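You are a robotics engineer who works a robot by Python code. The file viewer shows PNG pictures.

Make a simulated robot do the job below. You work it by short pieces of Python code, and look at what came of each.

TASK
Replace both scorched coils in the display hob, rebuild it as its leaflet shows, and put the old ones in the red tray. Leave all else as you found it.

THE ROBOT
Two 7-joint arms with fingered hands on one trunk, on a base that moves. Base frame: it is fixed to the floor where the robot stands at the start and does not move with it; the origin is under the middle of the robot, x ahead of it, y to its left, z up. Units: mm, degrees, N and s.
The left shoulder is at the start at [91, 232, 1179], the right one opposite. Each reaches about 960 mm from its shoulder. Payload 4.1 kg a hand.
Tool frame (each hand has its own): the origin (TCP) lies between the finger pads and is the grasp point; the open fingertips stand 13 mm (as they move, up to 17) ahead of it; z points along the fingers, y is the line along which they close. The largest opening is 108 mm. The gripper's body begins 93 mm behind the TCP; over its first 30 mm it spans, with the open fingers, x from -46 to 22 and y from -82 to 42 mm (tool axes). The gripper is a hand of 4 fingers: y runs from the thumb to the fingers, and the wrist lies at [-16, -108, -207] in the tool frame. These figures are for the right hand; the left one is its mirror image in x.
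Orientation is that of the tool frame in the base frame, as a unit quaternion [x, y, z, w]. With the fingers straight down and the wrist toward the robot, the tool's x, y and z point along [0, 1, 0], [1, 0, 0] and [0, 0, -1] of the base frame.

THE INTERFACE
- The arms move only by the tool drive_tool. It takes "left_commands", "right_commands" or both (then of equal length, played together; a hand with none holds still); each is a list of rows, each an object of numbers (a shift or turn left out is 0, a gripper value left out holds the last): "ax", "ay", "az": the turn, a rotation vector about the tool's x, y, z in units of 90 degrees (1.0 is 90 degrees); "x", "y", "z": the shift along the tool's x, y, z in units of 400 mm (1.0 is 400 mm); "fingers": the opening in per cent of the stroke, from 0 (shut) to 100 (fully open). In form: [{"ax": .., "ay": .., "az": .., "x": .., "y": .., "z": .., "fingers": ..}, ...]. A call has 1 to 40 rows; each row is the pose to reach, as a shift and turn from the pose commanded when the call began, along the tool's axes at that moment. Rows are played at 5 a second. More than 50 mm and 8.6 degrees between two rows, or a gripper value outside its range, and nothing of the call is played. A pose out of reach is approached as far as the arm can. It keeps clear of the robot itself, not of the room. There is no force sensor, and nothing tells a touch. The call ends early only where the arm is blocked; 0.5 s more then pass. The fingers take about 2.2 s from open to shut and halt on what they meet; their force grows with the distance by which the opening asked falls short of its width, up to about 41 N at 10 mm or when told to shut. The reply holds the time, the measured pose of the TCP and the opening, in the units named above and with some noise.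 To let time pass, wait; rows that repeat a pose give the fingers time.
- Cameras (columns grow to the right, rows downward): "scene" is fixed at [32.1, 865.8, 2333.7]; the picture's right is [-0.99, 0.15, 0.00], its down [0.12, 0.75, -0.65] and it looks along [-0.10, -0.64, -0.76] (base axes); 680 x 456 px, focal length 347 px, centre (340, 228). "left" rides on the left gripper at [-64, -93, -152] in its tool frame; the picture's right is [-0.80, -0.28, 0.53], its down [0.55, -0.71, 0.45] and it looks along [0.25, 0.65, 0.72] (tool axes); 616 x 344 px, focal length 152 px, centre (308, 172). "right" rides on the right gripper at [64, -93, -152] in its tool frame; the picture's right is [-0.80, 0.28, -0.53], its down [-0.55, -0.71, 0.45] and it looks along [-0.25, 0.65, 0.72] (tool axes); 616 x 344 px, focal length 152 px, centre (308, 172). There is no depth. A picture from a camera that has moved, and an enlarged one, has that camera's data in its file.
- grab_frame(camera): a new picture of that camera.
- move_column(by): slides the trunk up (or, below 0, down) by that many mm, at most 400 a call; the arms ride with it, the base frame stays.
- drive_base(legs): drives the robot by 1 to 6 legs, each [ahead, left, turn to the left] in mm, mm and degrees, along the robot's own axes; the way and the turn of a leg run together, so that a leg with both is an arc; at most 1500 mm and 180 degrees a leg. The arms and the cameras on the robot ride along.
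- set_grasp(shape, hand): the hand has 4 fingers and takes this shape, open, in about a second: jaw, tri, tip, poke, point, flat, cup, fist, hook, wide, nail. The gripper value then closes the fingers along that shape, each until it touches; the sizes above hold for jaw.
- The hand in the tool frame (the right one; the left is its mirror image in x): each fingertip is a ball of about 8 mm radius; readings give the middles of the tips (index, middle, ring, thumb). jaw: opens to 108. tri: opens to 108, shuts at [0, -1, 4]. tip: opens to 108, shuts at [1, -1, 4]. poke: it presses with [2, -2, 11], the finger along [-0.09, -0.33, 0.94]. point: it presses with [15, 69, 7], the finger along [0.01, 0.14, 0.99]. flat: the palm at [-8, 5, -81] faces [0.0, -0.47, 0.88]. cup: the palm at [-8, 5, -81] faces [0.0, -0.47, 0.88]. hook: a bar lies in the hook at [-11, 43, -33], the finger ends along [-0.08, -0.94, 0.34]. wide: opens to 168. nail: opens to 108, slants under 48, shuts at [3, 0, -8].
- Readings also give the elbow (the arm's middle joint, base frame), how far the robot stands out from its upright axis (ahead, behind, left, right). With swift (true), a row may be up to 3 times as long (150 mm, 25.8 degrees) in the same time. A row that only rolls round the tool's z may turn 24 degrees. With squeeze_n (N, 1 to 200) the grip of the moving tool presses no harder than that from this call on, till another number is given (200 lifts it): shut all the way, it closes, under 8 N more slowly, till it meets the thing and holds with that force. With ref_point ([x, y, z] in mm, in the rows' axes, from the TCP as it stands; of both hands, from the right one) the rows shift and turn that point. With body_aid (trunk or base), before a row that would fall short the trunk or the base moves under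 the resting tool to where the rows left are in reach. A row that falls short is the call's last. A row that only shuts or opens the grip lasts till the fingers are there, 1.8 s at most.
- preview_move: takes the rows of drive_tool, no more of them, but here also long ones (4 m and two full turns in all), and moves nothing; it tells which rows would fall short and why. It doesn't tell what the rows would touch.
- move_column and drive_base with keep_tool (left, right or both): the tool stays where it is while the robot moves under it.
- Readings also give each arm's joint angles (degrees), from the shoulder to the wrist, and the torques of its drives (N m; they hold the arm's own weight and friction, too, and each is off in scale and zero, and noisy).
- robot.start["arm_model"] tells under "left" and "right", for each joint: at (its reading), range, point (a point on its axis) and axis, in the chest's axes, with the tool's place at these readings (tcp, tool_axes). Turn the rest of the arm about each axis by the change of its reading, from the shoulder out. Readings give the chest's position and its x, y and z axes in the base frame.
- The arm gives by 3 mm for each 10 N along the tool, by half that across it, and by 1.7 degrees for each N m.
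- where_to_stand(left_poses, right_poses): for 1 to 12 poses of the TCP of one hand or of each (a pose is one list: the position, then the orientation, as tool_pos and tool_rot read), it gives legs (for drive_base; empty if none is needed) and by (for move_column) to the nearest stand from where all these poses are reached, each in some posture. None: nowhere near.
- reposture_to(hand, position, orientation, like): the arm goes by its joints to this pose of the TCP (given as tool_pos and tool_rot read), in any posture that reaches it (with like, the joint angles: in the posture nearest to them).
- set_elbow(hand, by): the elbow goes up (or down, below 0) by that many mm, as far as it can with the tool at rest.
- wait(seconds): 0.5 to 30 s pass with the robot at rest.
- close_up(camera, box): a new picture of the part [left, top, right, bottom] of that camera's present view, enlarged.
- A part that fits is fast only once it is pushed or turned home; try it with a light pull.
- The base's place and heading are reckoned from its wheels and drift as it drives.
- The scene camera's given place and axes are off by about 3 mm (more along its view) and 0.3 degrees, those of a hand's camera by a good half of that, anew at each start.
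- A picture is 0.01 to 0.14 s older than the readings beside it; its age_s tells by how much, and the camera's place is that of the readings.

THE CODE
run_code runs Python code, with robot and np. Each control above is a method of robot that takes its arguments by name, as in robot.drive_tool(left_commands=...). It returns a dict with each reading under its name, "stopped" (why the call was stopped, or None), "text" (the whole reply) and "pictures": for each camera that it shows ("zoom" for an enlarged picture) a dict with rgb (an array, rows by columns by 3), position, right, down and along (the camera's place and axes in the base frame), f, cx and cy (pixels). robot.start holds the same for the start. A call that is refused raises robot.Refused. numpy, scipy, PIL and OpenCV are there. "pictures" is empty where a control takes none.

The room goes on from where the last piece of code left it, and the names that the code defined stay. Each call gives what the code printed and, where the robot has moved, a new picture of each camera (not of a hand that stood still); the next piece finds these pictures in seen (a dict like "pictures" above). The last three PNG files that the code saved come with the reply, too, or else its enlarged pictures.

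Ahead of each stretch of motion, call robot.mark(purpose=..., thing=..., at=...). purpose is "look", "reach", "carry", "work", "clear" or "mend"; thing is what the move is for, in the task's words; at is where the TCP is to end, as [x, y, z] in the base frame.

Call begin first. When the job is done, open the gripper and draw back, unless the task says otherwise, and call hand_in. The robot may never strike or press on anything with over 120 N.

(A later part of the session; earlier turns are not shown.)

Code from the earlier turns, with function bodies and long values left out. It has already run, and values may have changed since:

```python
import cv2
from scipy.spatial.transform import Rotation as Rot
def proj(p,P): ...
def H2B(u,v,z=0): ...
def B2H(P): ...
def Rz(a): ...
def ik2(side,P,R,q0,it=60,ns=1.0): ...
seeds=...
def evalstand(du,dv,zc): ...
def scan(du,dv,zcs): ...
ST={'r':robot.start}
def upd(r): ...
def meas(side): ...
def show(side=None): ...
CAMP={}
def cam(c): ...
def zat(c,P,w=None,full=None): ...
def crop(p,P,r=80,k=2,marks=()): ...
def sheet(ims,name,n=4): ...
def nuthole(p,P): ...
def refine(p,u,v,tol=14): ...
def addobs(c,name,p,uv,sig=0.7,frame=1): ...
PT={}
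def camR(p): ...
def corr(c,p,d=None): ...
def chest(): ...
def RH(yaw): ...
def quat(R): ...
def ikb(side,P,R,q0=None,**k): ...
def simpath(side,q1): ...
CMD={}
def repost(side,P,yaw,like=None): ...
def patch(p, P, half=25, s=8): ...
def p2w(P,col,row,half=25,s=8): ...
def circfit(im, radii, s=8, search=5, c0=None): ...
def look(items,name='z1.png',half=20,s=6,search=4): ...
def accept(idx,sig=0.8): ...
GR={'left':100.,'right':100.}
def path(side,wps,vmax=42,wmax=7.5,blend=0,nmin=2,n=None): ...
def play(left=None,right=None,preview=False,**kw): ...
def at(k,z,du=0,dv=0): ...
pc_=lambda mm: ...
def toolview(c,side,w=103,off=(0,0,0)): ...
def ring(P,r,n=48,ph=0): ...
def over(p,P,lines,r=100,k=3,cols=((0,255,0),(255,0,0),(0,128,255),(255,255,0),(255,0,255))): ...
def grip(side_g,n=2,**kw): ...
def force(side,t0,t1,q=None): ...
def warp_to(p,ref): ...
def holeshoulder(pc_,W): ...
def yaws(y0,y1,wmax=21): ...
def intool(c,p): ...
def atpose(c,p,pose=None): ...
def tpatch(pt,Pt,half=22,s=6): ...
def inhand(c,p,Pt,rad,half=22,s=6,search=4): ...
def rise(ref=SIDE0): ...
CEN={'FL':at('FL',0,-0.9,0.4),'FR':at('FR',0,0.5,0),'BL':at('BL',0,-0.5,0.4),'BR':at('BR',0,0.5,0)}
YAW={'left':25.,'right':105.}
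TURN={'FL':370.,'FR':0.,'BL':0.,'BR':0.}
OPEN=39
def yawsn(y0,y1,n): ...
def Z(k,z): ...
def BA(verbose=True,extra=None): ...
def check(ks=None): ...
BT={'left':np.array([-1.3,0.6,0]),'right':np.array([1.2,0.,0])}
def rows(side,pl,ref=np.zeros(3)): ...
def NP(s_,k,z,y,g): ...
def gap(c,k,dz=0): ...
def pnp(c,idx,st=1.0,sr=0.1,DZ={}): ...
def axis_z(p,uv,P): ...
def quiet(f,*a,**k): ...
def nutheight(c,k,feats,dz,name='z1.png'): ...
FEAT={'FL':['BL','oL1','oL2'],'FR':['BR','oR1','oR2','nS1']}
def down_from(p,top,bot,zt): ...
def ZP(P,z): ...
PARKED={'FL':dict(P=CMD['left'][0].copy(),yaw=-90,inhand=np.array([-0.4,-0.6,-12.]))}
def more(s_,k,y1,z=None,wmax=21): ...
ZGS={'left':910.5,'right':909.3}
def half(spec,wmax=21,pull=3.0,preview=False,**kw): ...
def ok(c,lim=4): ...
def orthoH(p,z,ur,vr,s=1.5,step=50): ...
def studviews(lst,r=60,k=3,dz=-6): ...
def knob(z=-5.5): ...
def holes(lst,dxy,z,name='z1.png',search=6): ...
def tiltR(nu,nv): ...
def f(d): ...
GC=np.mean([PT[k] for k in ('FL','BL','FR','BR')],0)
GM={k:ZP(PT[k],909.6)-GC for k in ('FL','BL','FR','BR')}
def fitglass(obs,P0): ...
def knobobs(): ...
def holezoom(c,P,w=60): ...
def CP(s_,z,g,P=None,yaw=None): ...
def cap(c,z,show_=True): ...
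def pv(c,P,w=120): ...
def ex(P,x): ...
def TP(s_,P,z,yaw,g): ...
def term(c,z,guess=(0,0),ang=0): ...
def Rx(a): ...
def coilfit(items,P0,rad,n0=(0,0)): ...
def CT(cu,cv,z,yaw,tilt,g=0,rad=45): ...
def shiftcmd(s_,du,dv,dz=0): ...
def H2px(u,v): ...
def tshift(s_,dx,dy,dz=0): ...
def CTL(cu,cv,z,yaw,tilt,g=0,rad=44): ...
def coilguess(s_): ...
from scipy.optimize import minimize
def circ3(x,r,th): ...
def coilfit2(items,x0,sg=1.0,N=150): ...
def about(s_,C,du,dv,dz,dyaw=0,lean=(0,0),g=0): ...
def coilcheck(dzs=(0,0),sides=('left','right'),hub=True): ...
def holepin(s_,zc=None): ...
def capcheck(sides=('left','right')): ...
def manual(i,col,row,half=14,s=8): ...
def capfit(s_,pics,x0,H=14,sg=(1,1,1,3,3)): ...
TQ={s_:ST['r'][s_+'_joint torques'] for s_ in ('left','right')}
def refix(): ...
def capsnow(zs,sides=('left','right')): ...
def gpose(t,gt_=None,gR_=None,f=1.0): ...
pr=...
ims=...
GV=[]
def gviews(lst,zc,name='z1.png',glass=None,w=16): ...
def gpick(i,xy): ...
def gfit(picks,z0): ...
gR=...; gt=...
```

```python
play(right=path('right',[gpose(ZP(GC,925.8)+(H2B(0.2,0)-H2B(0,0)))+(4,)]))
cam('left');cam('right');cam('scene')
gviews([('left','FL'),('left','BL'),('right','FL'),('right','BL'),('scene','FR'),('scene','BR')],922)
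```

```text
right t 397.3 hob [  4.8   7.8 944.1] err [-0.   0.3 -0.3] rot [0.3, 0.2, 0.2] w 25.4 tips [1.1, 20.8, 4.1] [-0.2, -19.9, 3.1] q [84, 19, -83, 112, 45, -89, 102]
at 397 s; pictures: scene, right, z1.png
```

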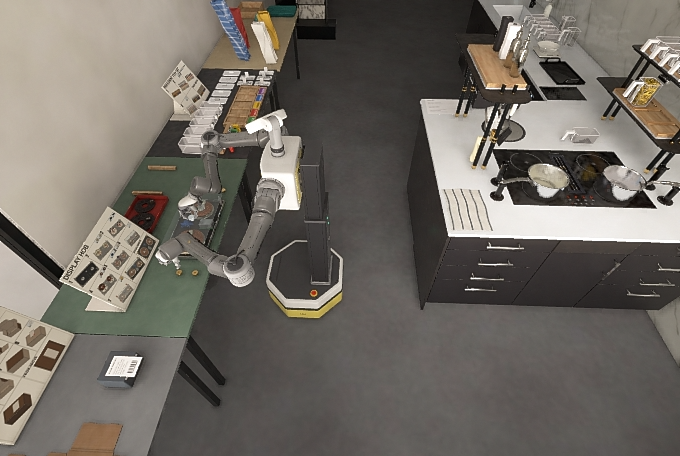

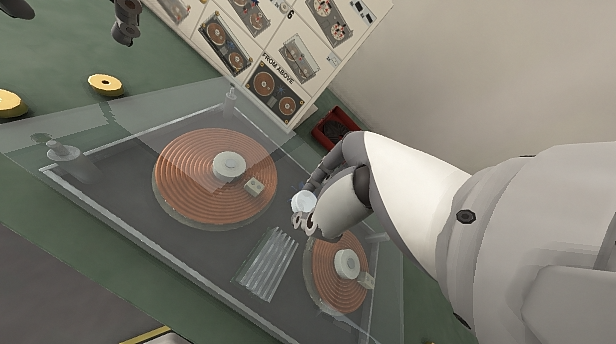

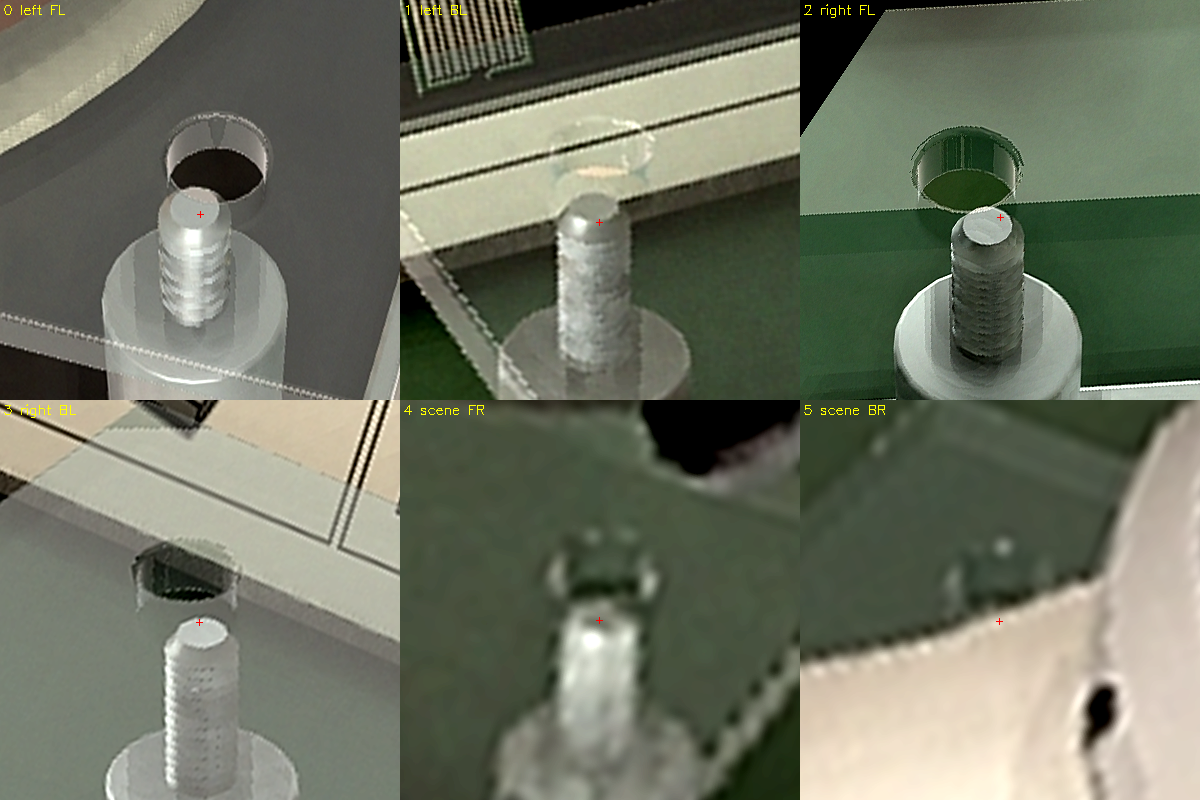

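```python
gt,gR=gfit({0:((217,157),(194.5,208)),1:((602,146),(595,206)),2:((967,168),(987,225)),3:((186,569),(203,632)),4:((602,573),(599,618)),5:((999,577),(999,619))},926)
```

```text
glass [  5.    6.5 925.7] rot(u,v,z) [0.43, 0.17, 0.24] res [0.1, 0.2, -0.2, 0.0, -0.1, 0.2, 0.3, 0.0, 0.1, -0.5, 0.1, 0.4, -0.3, -0.7]
   holes {'FL': [-86.5, 198.7, 927.4], 'BL': [97.1, 198.1, 926.9], 'FR': [-87.4, -185.3, 924.5], 'BR': [96.7, -185.6, 924.0]}
   holes-studs {'FL': [-1.7, -0.5, 7.6], 'BL': [-1.8, 0.3, 7.1], 'FR': [-0.1, -0.5, 4.8], 'BR': [-0.1, 0.3, 4.2]}
at 397 s; pictures: 1101_zoom.png
```

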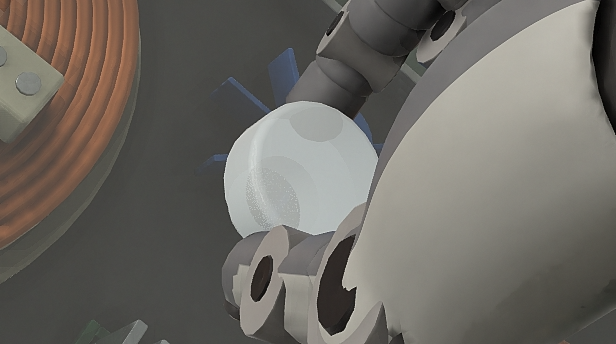

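```python
TQ['right']=ST['r']['right_joint torques']
G0=GC+H2B(-0.2,0)-H2B(0,0)
play(right=[gpose(ZP(G0,z),f=f) for z,f in ((925.5,.6),(925,1),(924,1),(922.5,1),(920.5,1),(918,1))])
print(force('right',TQ['right'],ST['r']['right_joint torques'])[0])
cam('left');cam('right');cam('scene')
gviews([('left','FL'),('left','BL'),('right','FL'),('right','BL'),('scene','FR'),('scene','BR')],916)
```

```text
right t 399.0 hob [  6.2   7.2 937.6] err [ 0.6 -0.5  0.9] rot [-0.0, 0.3, -0.1] w 25.4 tips [1.1, 20.8, 4.1] [-0.2, -19.9, 3.1] q [84, 18, -83, 111, 45, -90, 102]
[-0.1 -0.1 -0.1]
at 399 s; pictures: scene, right, z1.png
```

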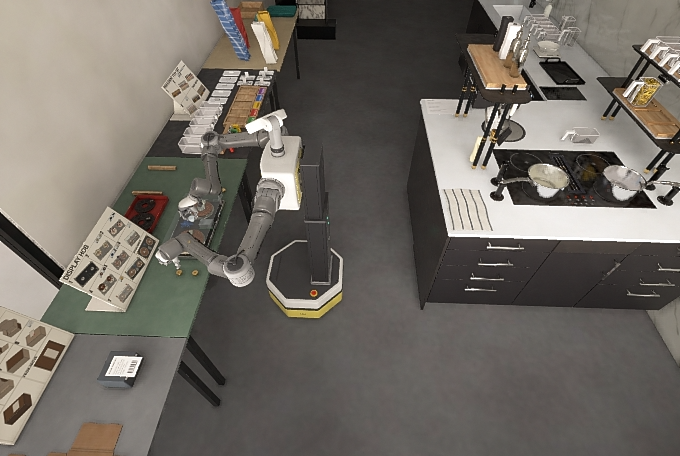

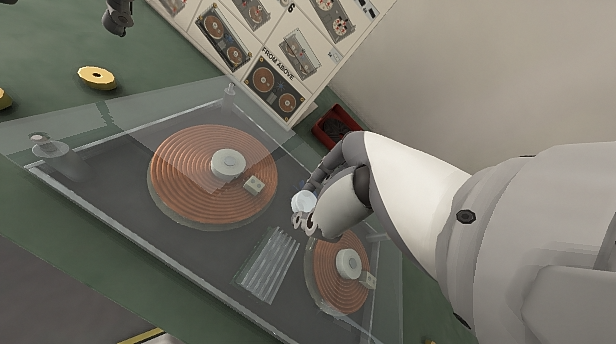

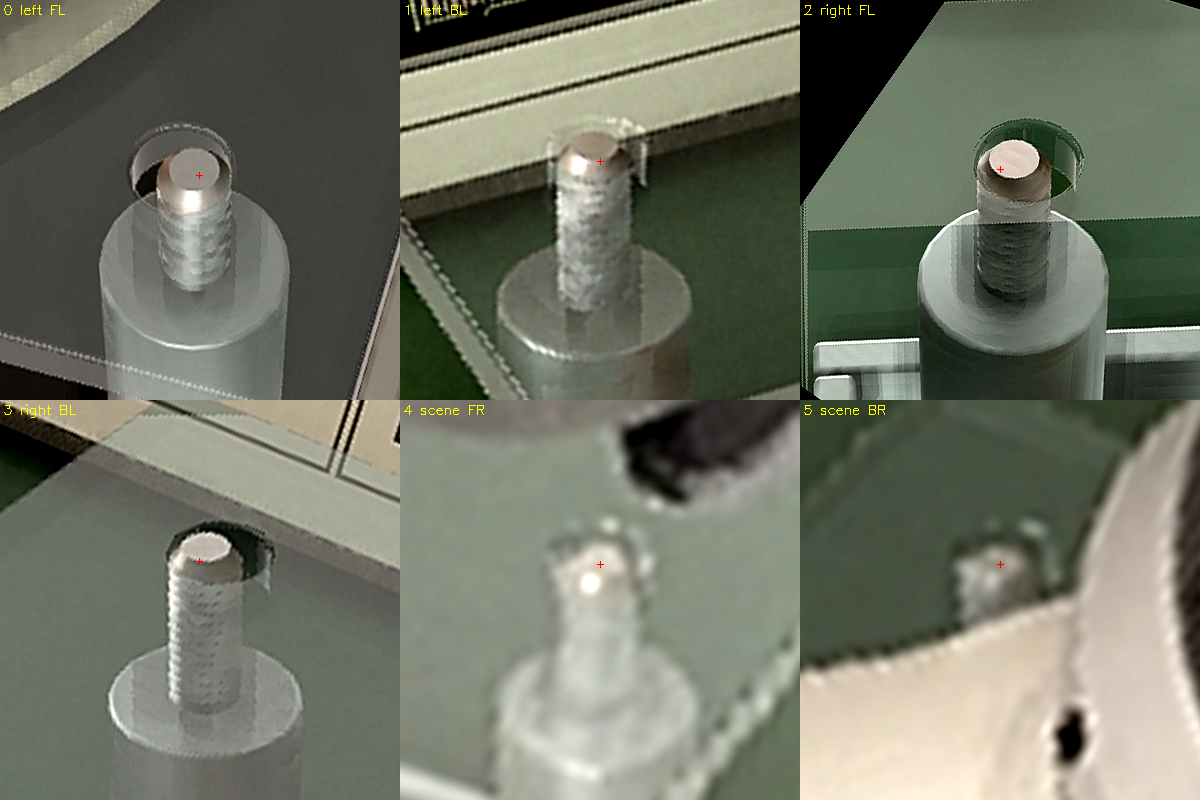

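```python
Cg=ZP(GC,919.3)
play(right=[about('right',Cg,-0.4*f,0.2*f,-z,0.1*f) for f,z in ((.5,2),(1,4.5),(1,7),(1,9),(1,11),(1,12.5),(1,13))])
print(force('right',TQ['right'],ST['r']['right_joint torques'])[0])
cam('left');cam('right');cam('scene')
gviews([('left','FL'),('left','BL'),('right','FL'),('right','BL'),('scene','FR'),('scene','BR')],912,glass=(GC,np.eye(3)))
```

```text
right t 400.9 hob [  5.1   8.  926. ] err [-0.   0.1  2.3] rot [-0.1, 0.2, -0.1] w 25.4 tips [1.1, 20.8, 4.1] [-1.0, -20.2, 2.0] q [84, 18, -85, 111, 44, -89, 103]
[-0.2  2.4 -7.1]
at 401 s; pictures: scene, right, z1.png
```

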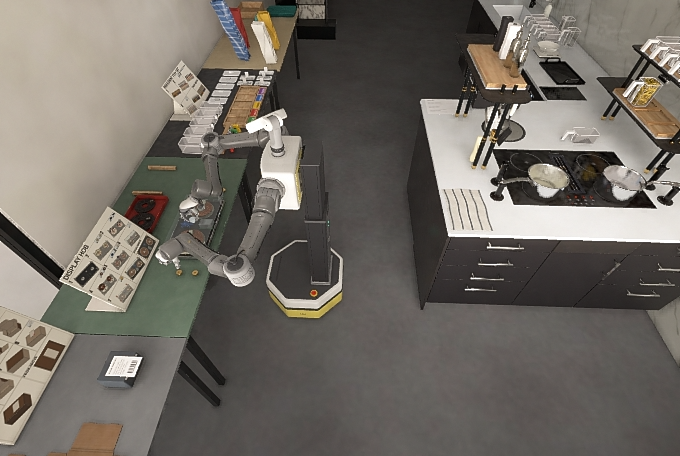

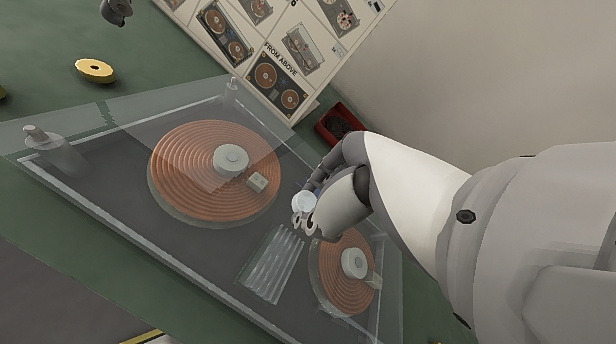

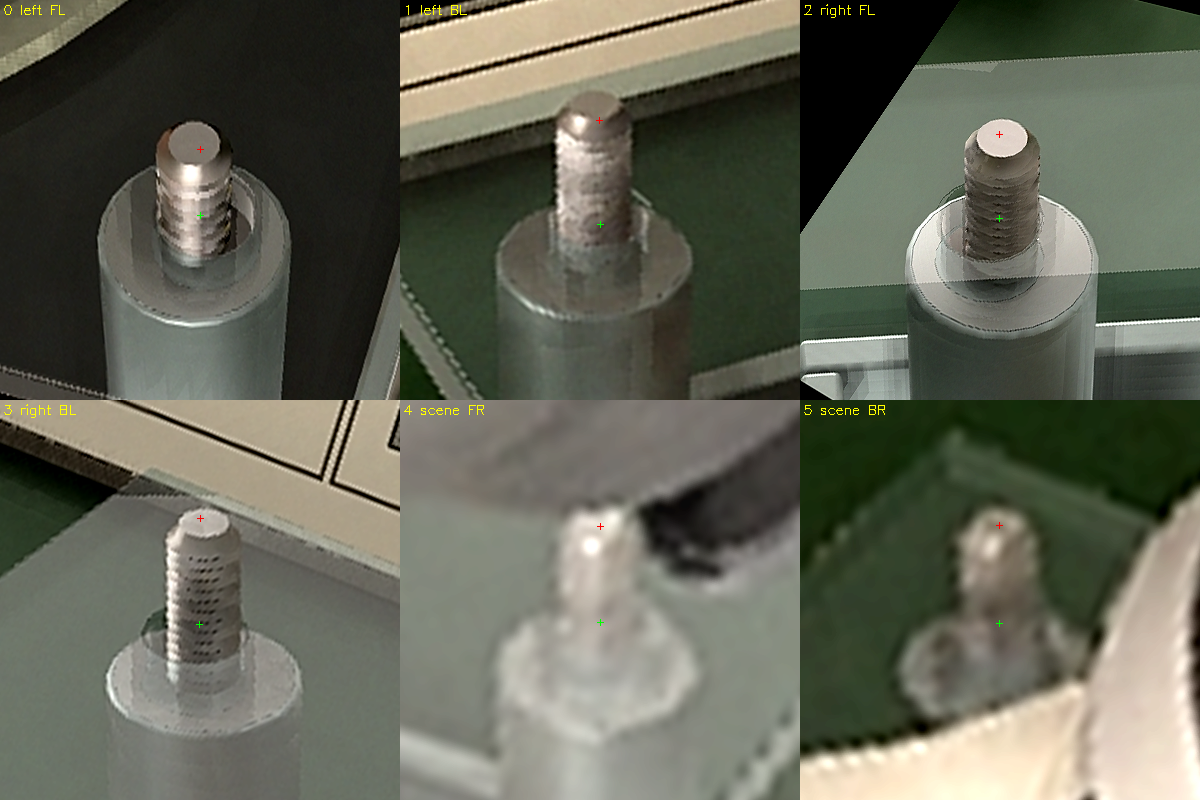

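```python
robot.mark(purpose='clear',thing='glass top',at=[float(x) for x in CMD['right'][0]+[0,0,101.5]])
P,R=CMD['right']
play(right=[(P+[0,0,z],R,g) for z,g in ((.8,pc_(25)),(1.5,pc_(36)),(2,pc_(45)),(2,pc_(48)))])
z0_=ST['r']['chest position'][2]
r=upd(robot.move_column(by=100));dz_=r['chest position'][2]-z0_;print(dz_,r['chest position'])
show()
for s_ in CMD: print(s_,meas(s_)[0]-CMD[s_][0])
print(seeds,BT,{k:B2H(v) for k,v in CEN.items()},OPEN,ZGS,TURN,YAW,FEAT)
```

```text
right t 402.7 hob [  4.9   6.3 924. ] err [-0.2 -1.6 -1.7] rot [-0.1, 0.3, -0.1] w 47.9 tips [-0.2, 32.3, 4.4] [-3.3, -33.0, 2.6] q [84, 18, -85, 111, 44, -89, 103]
98.80000000000018 [75.9, -535.7, 1280.9]
left t 404.5 hob [   0.8  304.  1034.5] yaw -30.1 tilt [-0.1, 0.21] w 44.6 q [7.0, 88.0, -12.0, 121.0, 81.0, -50.0, 6.0] tips [[0.3, 29.5, 4.0], [9.4, -4.4, -51.3], [26.9, -8.4, -60.2], [3.1, -29.8, 3.2]]
right t 404.5 hob [   6.     7.3 1025.6] yaw 9.3 tilt [-0.25, -0.4] w 48.3 q [84.0, 18.0, -85.0, 111.0, 44.0, -89.0, 103.0] tips [[-0.2, 32.3, 4.4], [-8.8, -4.7, -50.8], [-26.8, -7.8, -59.9], [-3.3, -33.0, 2.6]]
left [ 0.6 -1.1 99.5]
right [ 0.8 -0.8 99.9]
{'left': [[80, 60, -70, 100, -110, 60, -110], [70, 60, -60, 100, 70, -60, 60], [40, 40, -30, 100, -100, 60, -110], [40, 40, -30, 100, 70, -60, 60]], 'right': [[70, 60, -70, 100, -70, 50, 150], [70, 60, -70, 100, 80, -50, 20], [20, 130, -50, 120, 10, 10, 110], [40, 40, -30, 100, 70, -60, 20]]} {'left': array([-1.3,  0.6,  0. ]), 'right': array([1.2, 0. , 0. ])} {'FL': array([-85.1, 199.2, 923.7]), 'FR': array([ -87.8, -184.6,    0. ]), 'BL': array([ 99.6, 198.3,   0. ]), 'BR': array([  96.8, -185.7,  923.6])} 39 {'left': 910.5, 'right': 909.3} {'FL': 1570.0, 'FR': 1590.0, 'BL': 1620.0, 'BR': 1593.0} {'left': -15, 'right': 228} {'FL': ['BL',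 'oL1', 'oL2'], 'FR': ['BR', 'oR1', 'oR2', 'nS1']}
at 404 s; pictures: scene, right, left
```

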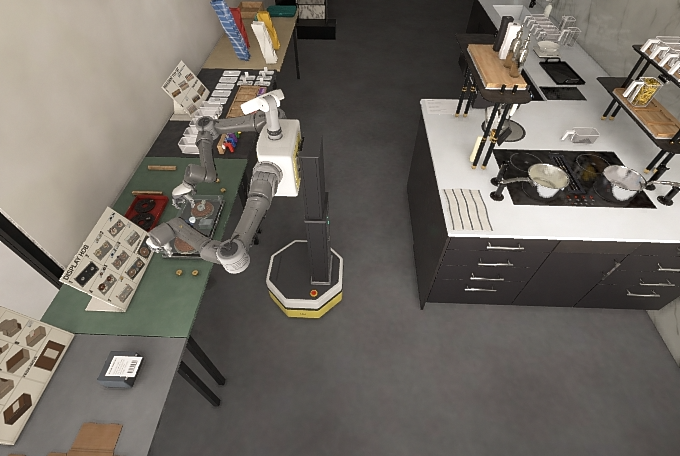

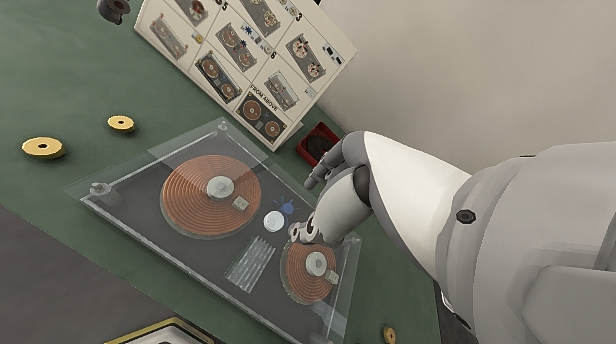

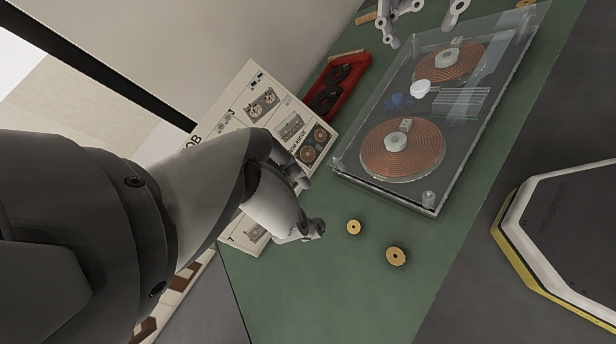

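```python
for s_ in CMD: CMD[s_]=(CMD[s_][0]+[0,0,100],CMD[s_][1])
robot.mark(purpose='reach',thing='the two back thumb nuts',at=[float(x) for x in PARKED['BR']['P']])
upd(robot.set_grasp(shape='nail',hand='left'));upd(robot.set_grasp(shape='nail',hand='right'))
GR['left']=GR['right']=100.0
show()
NUTP={k:v['P']+RH(v['yaw'])@np.array([v['inhand'][0],v['inhand'][1],0]) for k,v in PARKED.items()}
print({k:B2H(v) for k,v in NUTP.items()})
def NPk(s_,P,z,y,g):
    R=RH(y);return (ZP(P,z)-R@BT[s_],R,g)
def longprev(s_,poses):
    r=robot.preview_move(**{s_+'_commands':rows(s_,poses)});print(r['text'])
longprev('right',[NPk('right',NUTP['BR'],900,70,39),NPk('right',NUTP['BR'],853,135,39),NPk('right',NUTP['BR'],935,135,39),NPk('right',PT['sBR'],935,225,39),NPk('right',PT['sBR'],912,225,39),NPk('right',PT['sBR'],912,145,39),NPk('right',PT['sBR'],912,65,39),NPk('right',PT['sBR'],912,-15,39)])
longprev('left',[NPk('left',NUTP['BL'],853,-30,39),NPk('left',NUTP['BL'],935,-30,39),NPk('left',PT['sBL'],935,45,39),NPk('left',PT['sBL'],912,45,39),NPk('left',PT['sBL'],912,-35,39),NPk('left',PT['sBL'],912,-115,39),NPk('left',PT['sBL'],912,-195,39)])
```

```text
left t 406.3 hob [   0.1  303.4 1035.1] yaw -30.1 tilt [-0.1, 0.21] w 104.2 q [7.0, 88.0, -12.0, 122.0, 81.0, -50.0, 6.0] tips [[-0.4, 60.9, 2.3], [9.4, -4.4, -51.3], [26.9, -8.4, -60.2], [7.0, -60.2, 1.8]]
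right t 406.3 hob [   5.     8.4 1025.5] yaw 9.3 tilt [-0.25, -0.4] w 99.0 q [84.0, 18.0, -85.0, 111.0, 44.0, -89.0, 103.0] tips [[-0.3, 60.4, 2.8], [-8.8, -4.7, -50.8], [-26.8, -7.8, -59.9], [-6.9, -61.7, 1.9]]
{'FL': array([-80.4, 305.6, 854.2]), 'FR': array([ -68.2, -296.2,  856. ]), 'BL': array([ -0.4, 304.9, 853.3]), 'BR': array([  -8.8, -382.2,  852.8])}
every row is in reach
right fingertips at the last pose, as now bent (base frame): [[746.0, -732.0, 909.0], [683.0, -711.0, 963.0], [673.0, -726.0, 972.0], [634.0, -685.0, 910.0]]
every row is in reach
left fingertips at the last pose, as now bent (base frame): [[711.0, -304.0, 909.0], [765.0, -340.0, 963.0], [761.0, -358.0, 972.0], [817.0, -363.0, 910.0]]
at 406 s; pictures: scene, right, left
```

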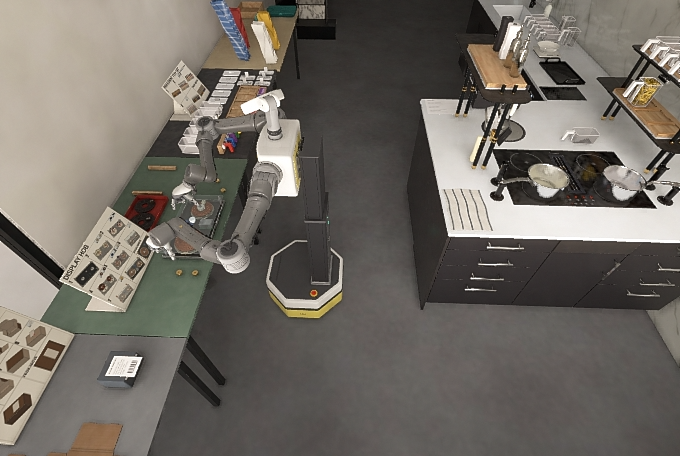

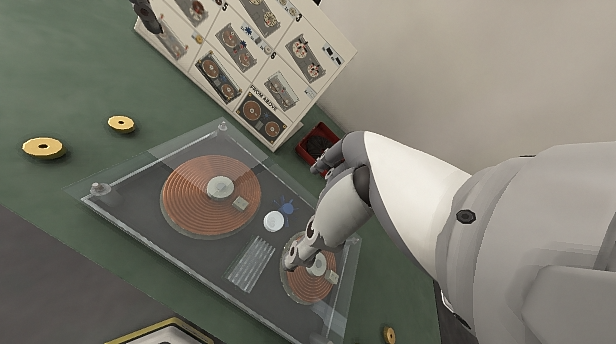

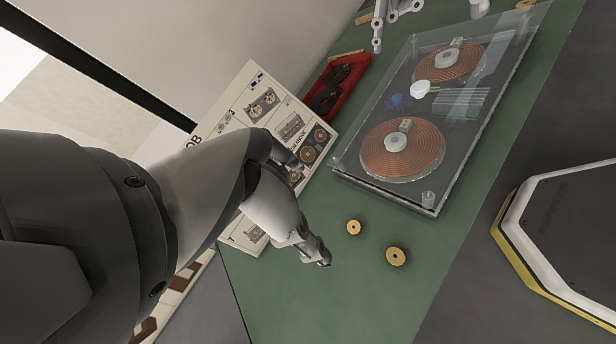

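```python
pr=path('right',[NPk('right',H2B(0,-200),1000,70,70),NPk('right',NUTP['BR'],930,125,45),NPk('right',NUTP['BR'],878,135,OPEN)+(20,)],blend=1.2)
pl=path('left',[NPk('left',NUTP['BL'],878,-30,OPEN)+(16,)])
print(len(pl),len(pr))
play(left=pl,right=pr)
def nutat(c,zt,search=6):
    cam(c);P,R=meas(c);Pt=np.array([0,0,zt]);W_,sc_,q,im=inhand(c,zat(c,P+R@Pt),Pt,[3.3,13.6],search=search)
    print('   ',c,'nut',W_,'scale %.3f'%sc_,round(q));return W_,sc_,im
ims=[]
for s_,zt in (('left',866.8),('right',865.5)):
    W_,sc_,im=nutat(s_,meas(s_)[0][2]-zt);ims.append(im)
sheet(ims,'z1.png',2)
```

```text
11 20
left t 412.7 hob [ -0.3 304.  878.7] err [ 0.  -2.3  0.7] rot [0.2, 0.1, -0.1] w 41.9 tips [0.3, 27.9, -8.7] [0.8, -28.5, -9.3] q [5, 72, -24, 112, 65, -43, 1]
right t 412.7 hob [  -7.9 -382.9  877.1] err [ 0.1 -1.5 -0.9] rot [0.1, 0.3, -0.0] w 41.0 tips [1.3, 28.2, -6.9] [-0.5, -28.6, -8.4] q [70, 56, -87, 94, 124, -68, -99]
    left nut [ 0.8 -1.1 11.9] scale 1.003 28
    right nut [ 1.5 -1.5 11.6] scale 0.989 32
at 413 s; pictures: scene, right, left, z1.png
```

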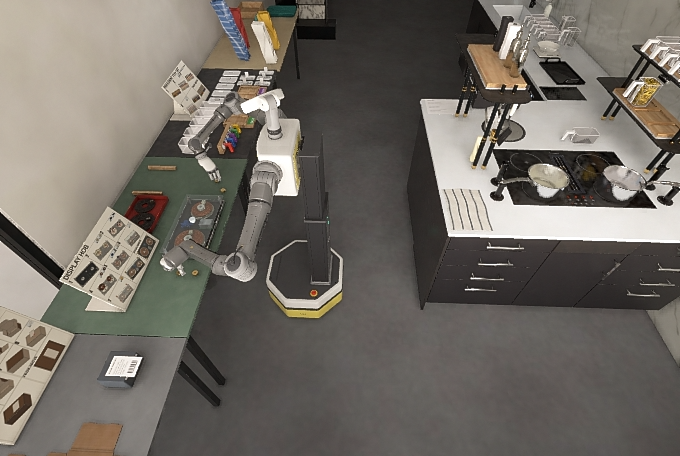

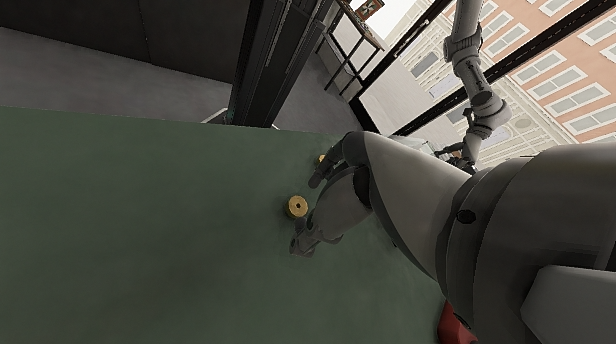

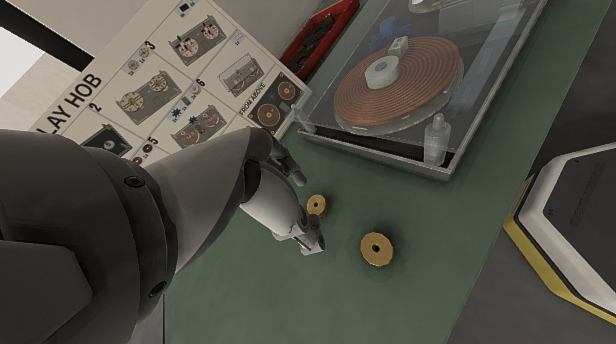

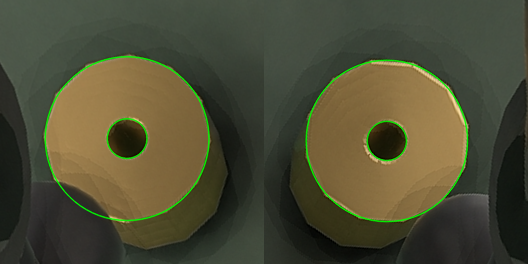

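```python
P,R=meas('left');NUTP['BL']=P+R@np.array([0.8,-1.1,0]);P,R=meas('right');NUTP['BR']=P+R@np.array([1.0,-0.8,0])
print(B2H(NUTP['BL']),B2H(NUTP['BR']))
play(left=path('left',[NPk('left',NUTP['BL'],854.3,-15,OPEN)+(8,)]),right=path('right',[NPk('right',NUTP['BR'],853.3,135,OPEN)+(8,)]))
ims=[];Wn={}
for s_ in ('left','right'):
    o_,im,Wn[s_]=ok(s_);ims.append(im)
sheet(ims,'z1.png',2)
```

```text
[ -0.8 305.3 878.7] [  -8.1 -384.2  877.1]
left t 414.2 hob [ -0.7 302.7 853. ] err [ 0.4 -3.9 -1.3] rot [0.0, 0.2, 0.1] w 41.9 tips [0.3, 27.9, -8.7] [0.8, -28.5, -9.3] q [1, 64, -21, 113, 45, -47, 22]
right t 414.2 hob [  -7.4 -385.8  853.2] err [-0.2 -2.4 -0.1] rot [-0.0, 0.3, -0.0] w 41.2 tips [0.9, 28.6, -6.8] [-0.5, -28.6, -8.4] q [68, 55, -88, 91, 124, -67, -102]
    left nut in hand [  0.5   0.9 -13.1] 19
    right nut in hand [-1.   3.8 -9.8] 24
at 414 s; pictures: scene, right, left, z1.png
```

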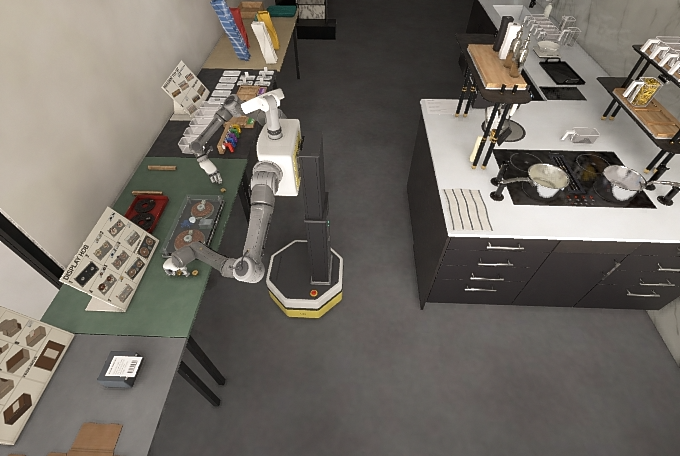

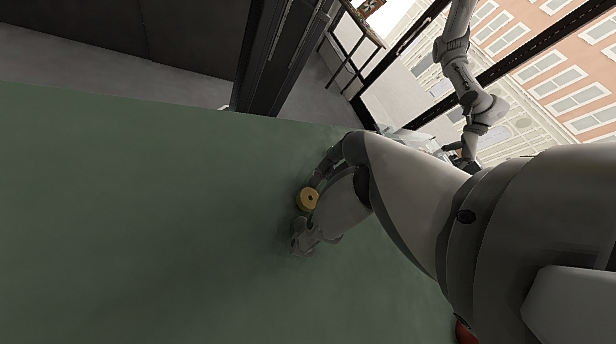

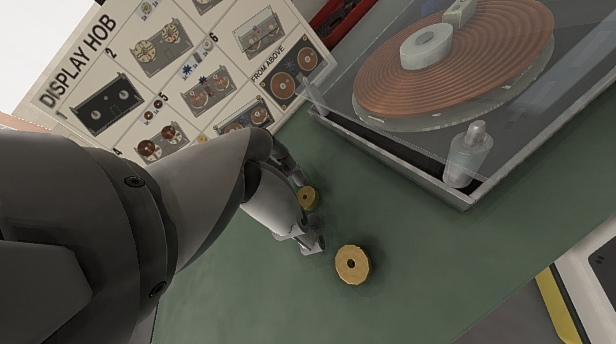

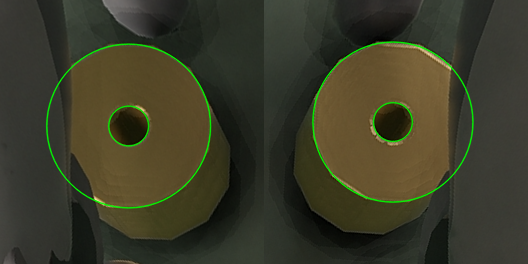

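```python
a=tshift('left',1.5,0.2,-0.3);b=tshift('right',-1.3,2.3,1.2)
play(left=[a+(OPEN-2,)]+[a+(0,)]*3,right=[b+(OPEN-2,)]+[b+(0,)]*3,squeeze_n=25)
ims=[]
for s_ in ('left','right'):
    o_,im,Wn[s_]=ok(s_);ims.append(im)
sheet(ims,'z1.png',2);print(ST['r']['left_elbow'],ST['r']['right_elbow'])
```

```text
left t 416.6 hob [ -0.5 305.7 853.7] err [-0.  -2.4 -0.9] rot [0.0, 0.2, 0.1] w 20.3 tips [-9.3, 17.4, -7.7] [-1.3, -18.2, -8.9] q [1, 65, -21, 113, 46, -47, 22]
right t 416.6 hob [  -5.8 -382.3  854.7] err [ 2.1 -1.5  2.6] rot [-0.0, 0.3, 0.1] w 21.0 tips [1.4, 17.6, -7.6] [1.0, -17.2, -10.5] q [68, 55, -88, 91, 124, -67, -101]
    left nut in hand [ -4.    0.  -11.3] 19
    right nut in hand [  1.    0.8 -10.6] 21
[291.8, 9.0, 1108.8] [359.4, -1078.2, 1240.8]
at 417 s; pictures: scene, right, left, z1.png
```

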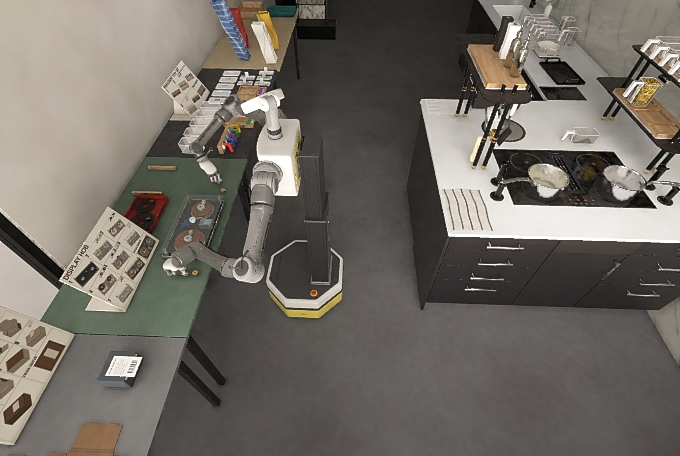

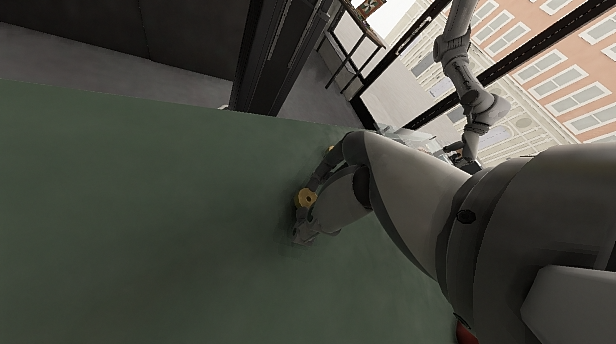

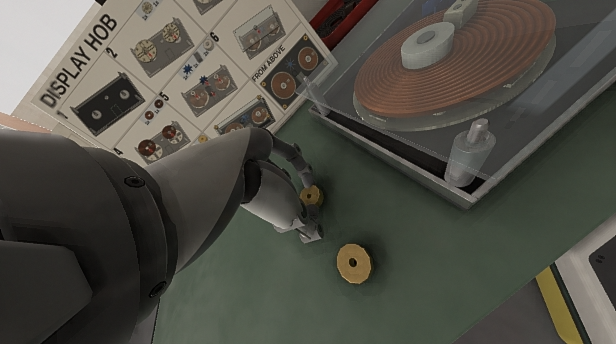

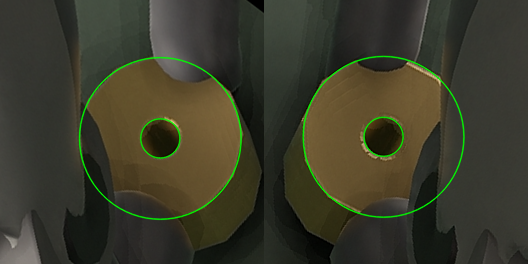

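```python
robot.mark(purpose='mend',thing='left pinch on the thumb nut',at=[float(x) for x in CMD['left'][0]])
grip({'left':0},n=2,squeeze_n=10)
o_,im,Wn['left']=ok('left');sheet([im],'z1.png',1)
```

```text
left t 417.5 hob [ -0.5 305.6 853.8] err [ 0.  -2.5 -0.8] rot [0.0, 0.2, 0.1] w 21.2 tips [-2.6, 17.7, -7.8] [-1.3, -18.2, -8.9] q [1, 65, -21, 113, 46, -47, 22]
    left nut in hand [ 0.   1.6 -9.7] 17
at 417 s; pictures: scene, z1.png
```

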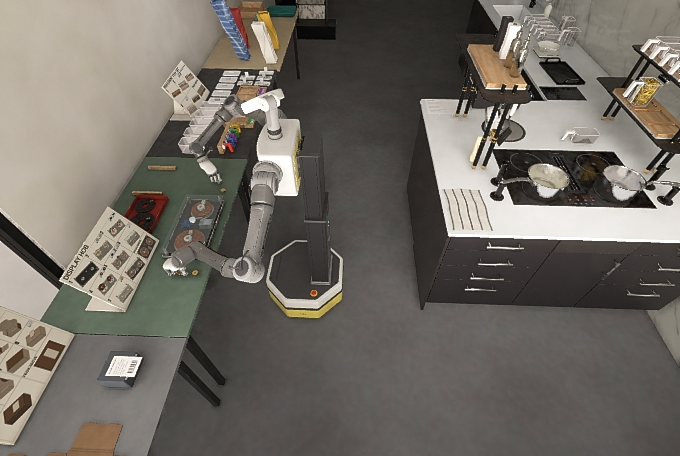

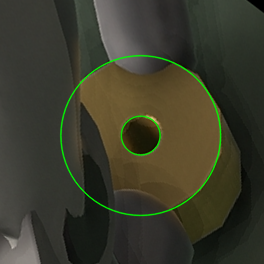

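```python
robot.mark(purpose='carry',thing='two thumb nuts onto the back studs',at=[float(x) for x in ZP(PT['sBR'],915)])
def NW(s_,P,z,y,g=0,W=None):
    R=RH(y);W=Wn[s_] if W is None else W;return (ZP(P,z)-R@np.array([W[0],W[1],0]),R,g)
Wn['left']=np.array([-0.8,0.6,-11.5]);Wn['right']=np.array([1.3,0.3,-11.3])
Pl,Rl=CMD['left'];Pr,Rr=CMD['right']
pl=path('left',[(ZP(Pl,866),Rl,0,8),(ZP(Pl,938),RH(0),0,24),NW('left',PT['sBL'],940,42),NW('left',PT['sBL'],926,45)+(8,)],blend=0.8)
pr=path('right',[(ZP(Pr,866),Rr,0,8),(ZP(Pr,938),RH(155),0,24),NW('right',PT['sBR'],940,222),NW('right',PT['sBR'],925,225)+(8,)],blend=0.8)
print(len(pl),len(pr))
play(left=pl,right=pr)
ims=[]
for s_ in ('left','right'):
    o_,im,Wn[s_]=ok(s_);ims.append(im)
sheet(ims,'z1.png',2)
sheet([pv('left',PT['sBL'],103)['rgb'],pv('right',PT['sBR'],103)['rgb']],'z2.png',2)
```

```text
13 17
left t 421.4 hob [ 97.9 196.6 926. ] err [-0.  -1.5  0. ] rot [0.1, 0.3, -0.0] w 20.5 tips [-2.5, 19.7, -6.6] [-1.3, -18.2, -8.9] q [28, 39, -32, 108, 11, -104, 81]
right t 421.4 hob [  97.1 -187.4  925.4] err [ 1.  -2.7  0.4] rot [-0.1, 0.0, -0.2] w 21.5 tips [1.4, 17.6, -7.6] [1.2, -18.0, -9.9] q [84, 11, -90, 57, 103, -108, -164]
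    left nut in hand [-0.1  1.4 -9.6] 22
    right nut in hand [ 0.4  1.8 -9. ] 14
at 421 s; pictures: scene, right, left, z1.png, z2.png
```

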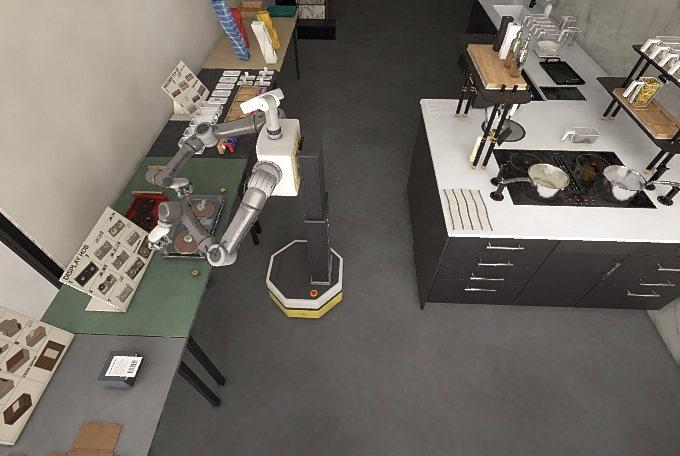

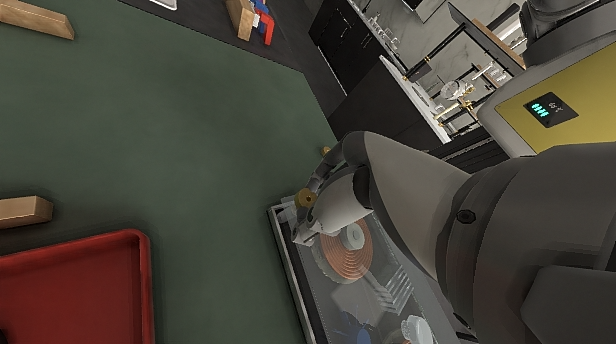

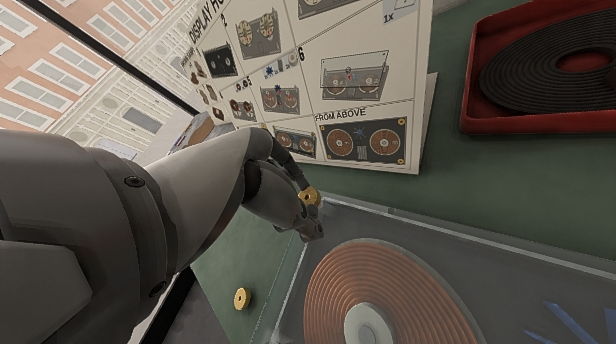

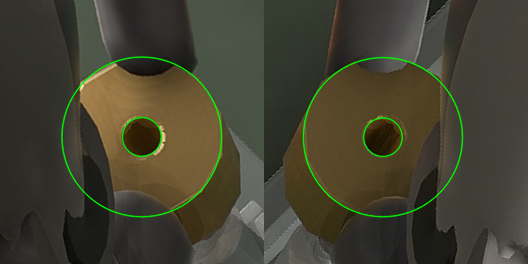

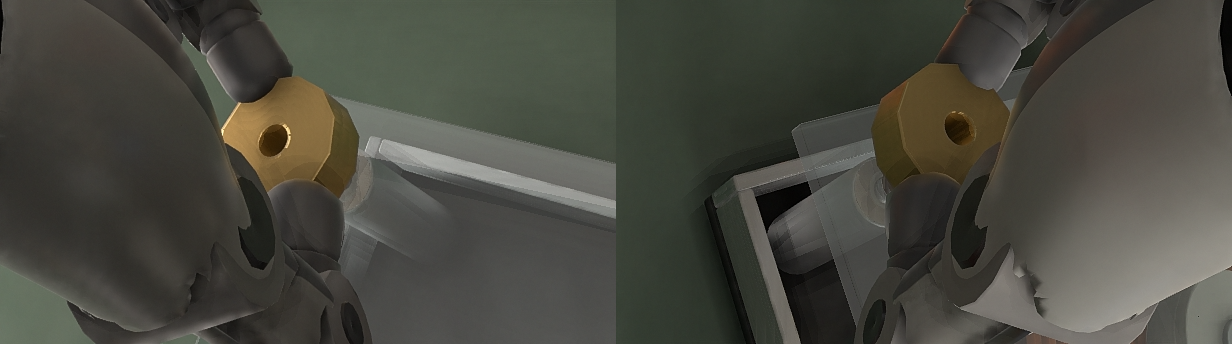

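```python
NV={}
def nutview(sides=('left','right'),name='z1.png',w=24,N=600):
    ims=[]
    for c in sides:
        cam(c);P,R=meas(c);raw=zat(c,P+R@np.array([0,0,-6.]));p=intool(c,raw);C=np.array([0,0,-6.])
        d=np.linalg.norm(C-p['position']);al=(C-p['position'])/d;rt=np.cross(al,[0,0,-1.]);rt/=np.linalg.norm(rt);dn=np.cross(al,rt);f=N/2*d/w
        V=dict(position=p['position'],right=rt,down=dn,along=al,f=f,cx=N/2,cy=N/2)
        X,Y=np.meshgrid(np.arange(N)+.5,np.arange(N)+.5);Q=p['position']+d*(al+((X-N/2)/f)[...,None]*rt+((Y-N/2)/f)[...,None]*dn)
        uv=proj(p,Q).astype(np.float32);im=cv2.remap(p['rgb'],uv[...,0]-.5,uv[...,1]-.5,cv2.INTER_CUBIC);V['rgb']=im;NV[c]=V
        ims.append((255*(im/255.)**0.6).astype(np.uint8))
    sheet(ims,name,2)
nutview()
sheet([zat('scene',PT['sBL'],40)['rgb'],zat('scene',PT['sBR'],40)['rgb']],'z2.png',2)
```

```text
at 421 s; pictures: z1.png, z2.png
```

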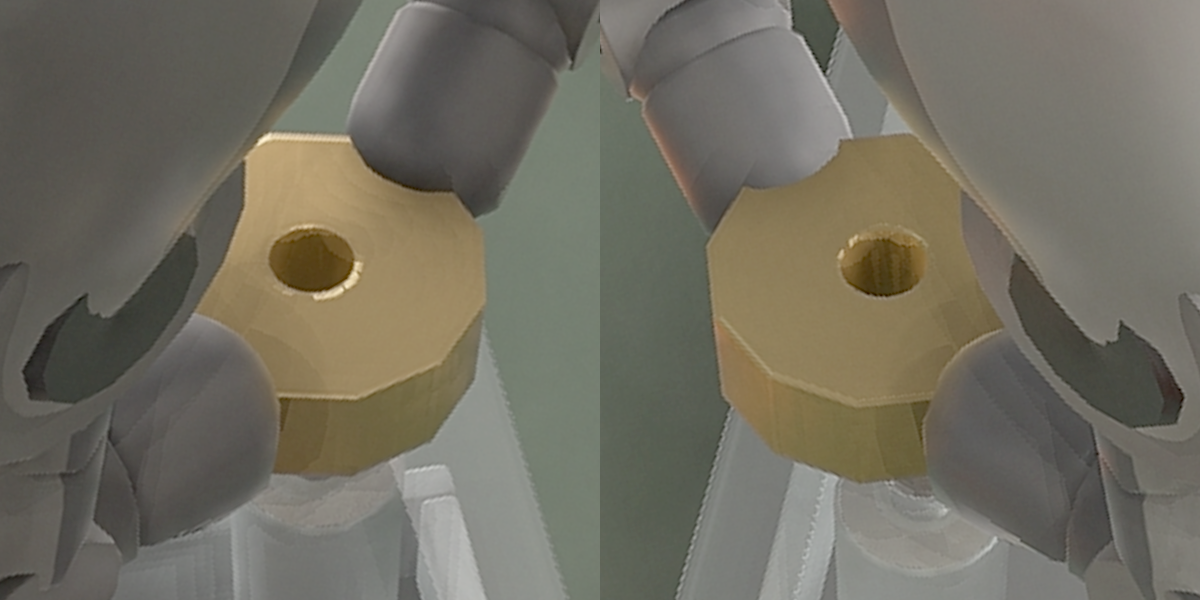

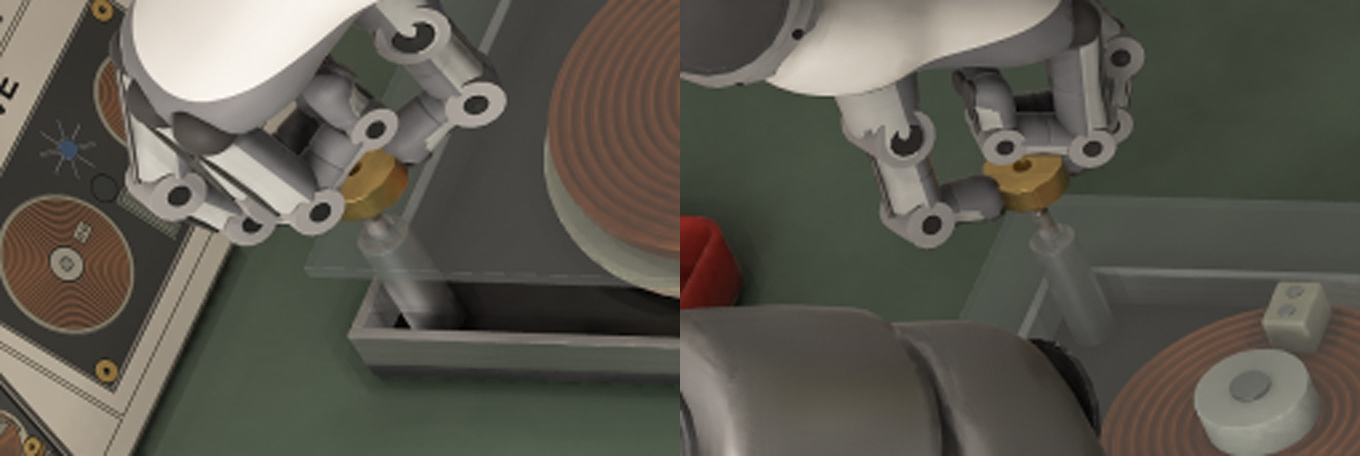

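```python
def nutfit(c,x0=None,RV=14.0,H=10.0,freeH=False):
    V=NV[c];f=V['rgb'].astype(np.float32);gold=((f[...,0]-f[...,2])/(f.sum(-1)+20)>0.12)&(f[...,1]>f[...,2]*1.25)&(f[...,0]>f[...,1]*0.98)
    gold=cv2.morphologyEx(gold.astype(np.uint8),cv2.MORPH_OPEN,np.ones((7,7)));near=cv2.dilate(gold,np.ones((13,13)))
    g=cv2.GaussianBlur(255*(f/255)**0.6,(0,0),2.0);gx,gy=cv2.Sobel(g,-1,1,0),cv2.Sobel(g,-1,0,1)
    t=np.linspace(.1,.9,9)[:,None]
    def segs(x):
        Rn=Rot.from_rotvec(np.radians([x[3],x[4],0])).as_matrix();a=np.radians(x[5]+15+30*np.arange(13));h=x[6] if freeH else H
        v=np.c_[RV*np.cos(a),RV*np.sin(a),0*a];P=[];T=[]
        for i in range(12):
            m=Rn@(v[i]+v[i+1])/2;front=m@(V['position']-x[:3]-m)>0
            for dz in ([0.2,h-0.2] if front else [0.2]):
                q=proj(V,x[:3]+(v[i]*(1-t)+v[i+1]*t+[0,0,dz])@Rn.T);d=q[-1]-q[0];P.append(q);T.append(np.tile(d/np.linalg.norm(d),(9,1)))
        th=np.linspace(0,2*np.pi,36,endpoint=False);q=proj(V,x[:3]+np.c_[3.25*np.cos(th),3.25*np.sin(th),0.3+0*th]@Rn.T);d=np.roll(q,-1,0)-np.roll(q,1,0)
        P.append(q);T.append(d/np.linalg.norm(d,axis=1)[:,None]);return np.vstack(P),np.vstack(T)
    def sc(x):
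        uv,tg=segs(x);X=(uv[:,0]-.5).astype(np.float32)[None];Y=(uv[:,1]-.5).astype(np.float32)[None]
        v=np.linalg.norm(cv2.remap(gx,X,Y,1)[0]*tg[:,1:]-cv2.remap(gy,X,Y,1)[0]*tg[:,:1],axis=1)*cv2.remap(near.astype(np.float32),X,Y,1)[0]
        return -np.sqrt(v).mean()
    W=Wn[c] if x0 is None else x0;m=V['position'];rng=np.random.default_rng(0);C=[]
    for i in range(500):
        z=-11.5+rng.normal()*1.5;Q=m+(W-m)*(z-m[2])/(W[2]-m[2]);x=np.r_[Q+np.r_[rng.normal(size=2)*.25,0],rng.normal(size=2)*2,rng.uniform(-15,15),H];C.append((sc(x),tuple(x)))
    C.sort();dv=(W-m)/np.linalg.norm(W-m);S=np.diag([.3,.3,.3,1.5,1.5,2,.5]);S[2,:3]=dv*1.0
    res=[minimize(sc,b[1],method='Nelder-Mead',options=dict(initial_simplex=np.array(b[1])+np.vstack([np.zeros(7),S]),maxfev=700)) for b in C[:6]]
    r=min(res,key=lambda r:r.fun);x=r.x;im=(255*(f/255)**0.6).astype(np.uint8)
    for q in segs(x)[0]: cv2.circle(im,(int(q[0]*16-8),int(q[1]*16-8)),16,(0,255,0),-1,cv2.LINE_AA,4)
    n=Rot.from_rotvec(np.radians([x[3],x[4],0])).as_matrix()[:,2]
    print('   ',c,'nut top',x[:3].round(2).tolist(),'tilt',x[3:5].round(1),'spin %.1f'%x[5],'H %.1f'%x[6],'bottom',(x[:3]+14.2*n).round(2).tolist(),'q %.2f'%-r.fun,[round(q.x[2],1) for q in res]);return x,n,im
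NF={};ims=[]
for c,k in (('left','BL'),('right','BR')):
    x,n,im=nutfit(c,freeH=True);NF[c]=(x,n);P,R=meas(c)
    th=np.linspace(0,2*np.pi,40)
    for r_,z in ((7.6,905.6),(2,919.8)):
        W=ZP(PT['s'+k],z)+np.c_[r_*np.cos(th),r_*np.sin(th),0*th]
        cv2.polylines(im,[np.round((proj(NV[c],(W-P)@R)-.5)*16).astype(np.int32)],True,(255,0,0),1,cv2.LINE_AA,4)
    print('      stud in tool',R.T@(PT['s'+k]-P));ims.append(im)
sheet(ims,'z1.png',2)
```

```text
left nut top [-1.0, 0.16, -11.85] tilt [2.4 0.4] spin -2.8 H 10.2 bottom [-0.89, -0.43, 2.34] q 6.84 [np.float64(-12.0), np.float64(-12.2), np.float64(-11.8), np.float64(-12.1), np.float64(-11.8), np.float64(-10.5)]
      stud in tool [0.2 1.6 6.2]
    right nut top [1.23, 0.53, -11.16] tilt [0.7 1. ] spin -3.2 H 10.4 bottom [1.49, 0.34, 3.03] q 5.52 [np.float64(-11.7), np.float64(-11.1), np.float64(-11.0), np.float64(-11.2), np.float64(-9.6), np.float64(-11.6)]
      stud in tool [-1.3 -0.9  5.7]
at 421 s; pictures: z1.png
```

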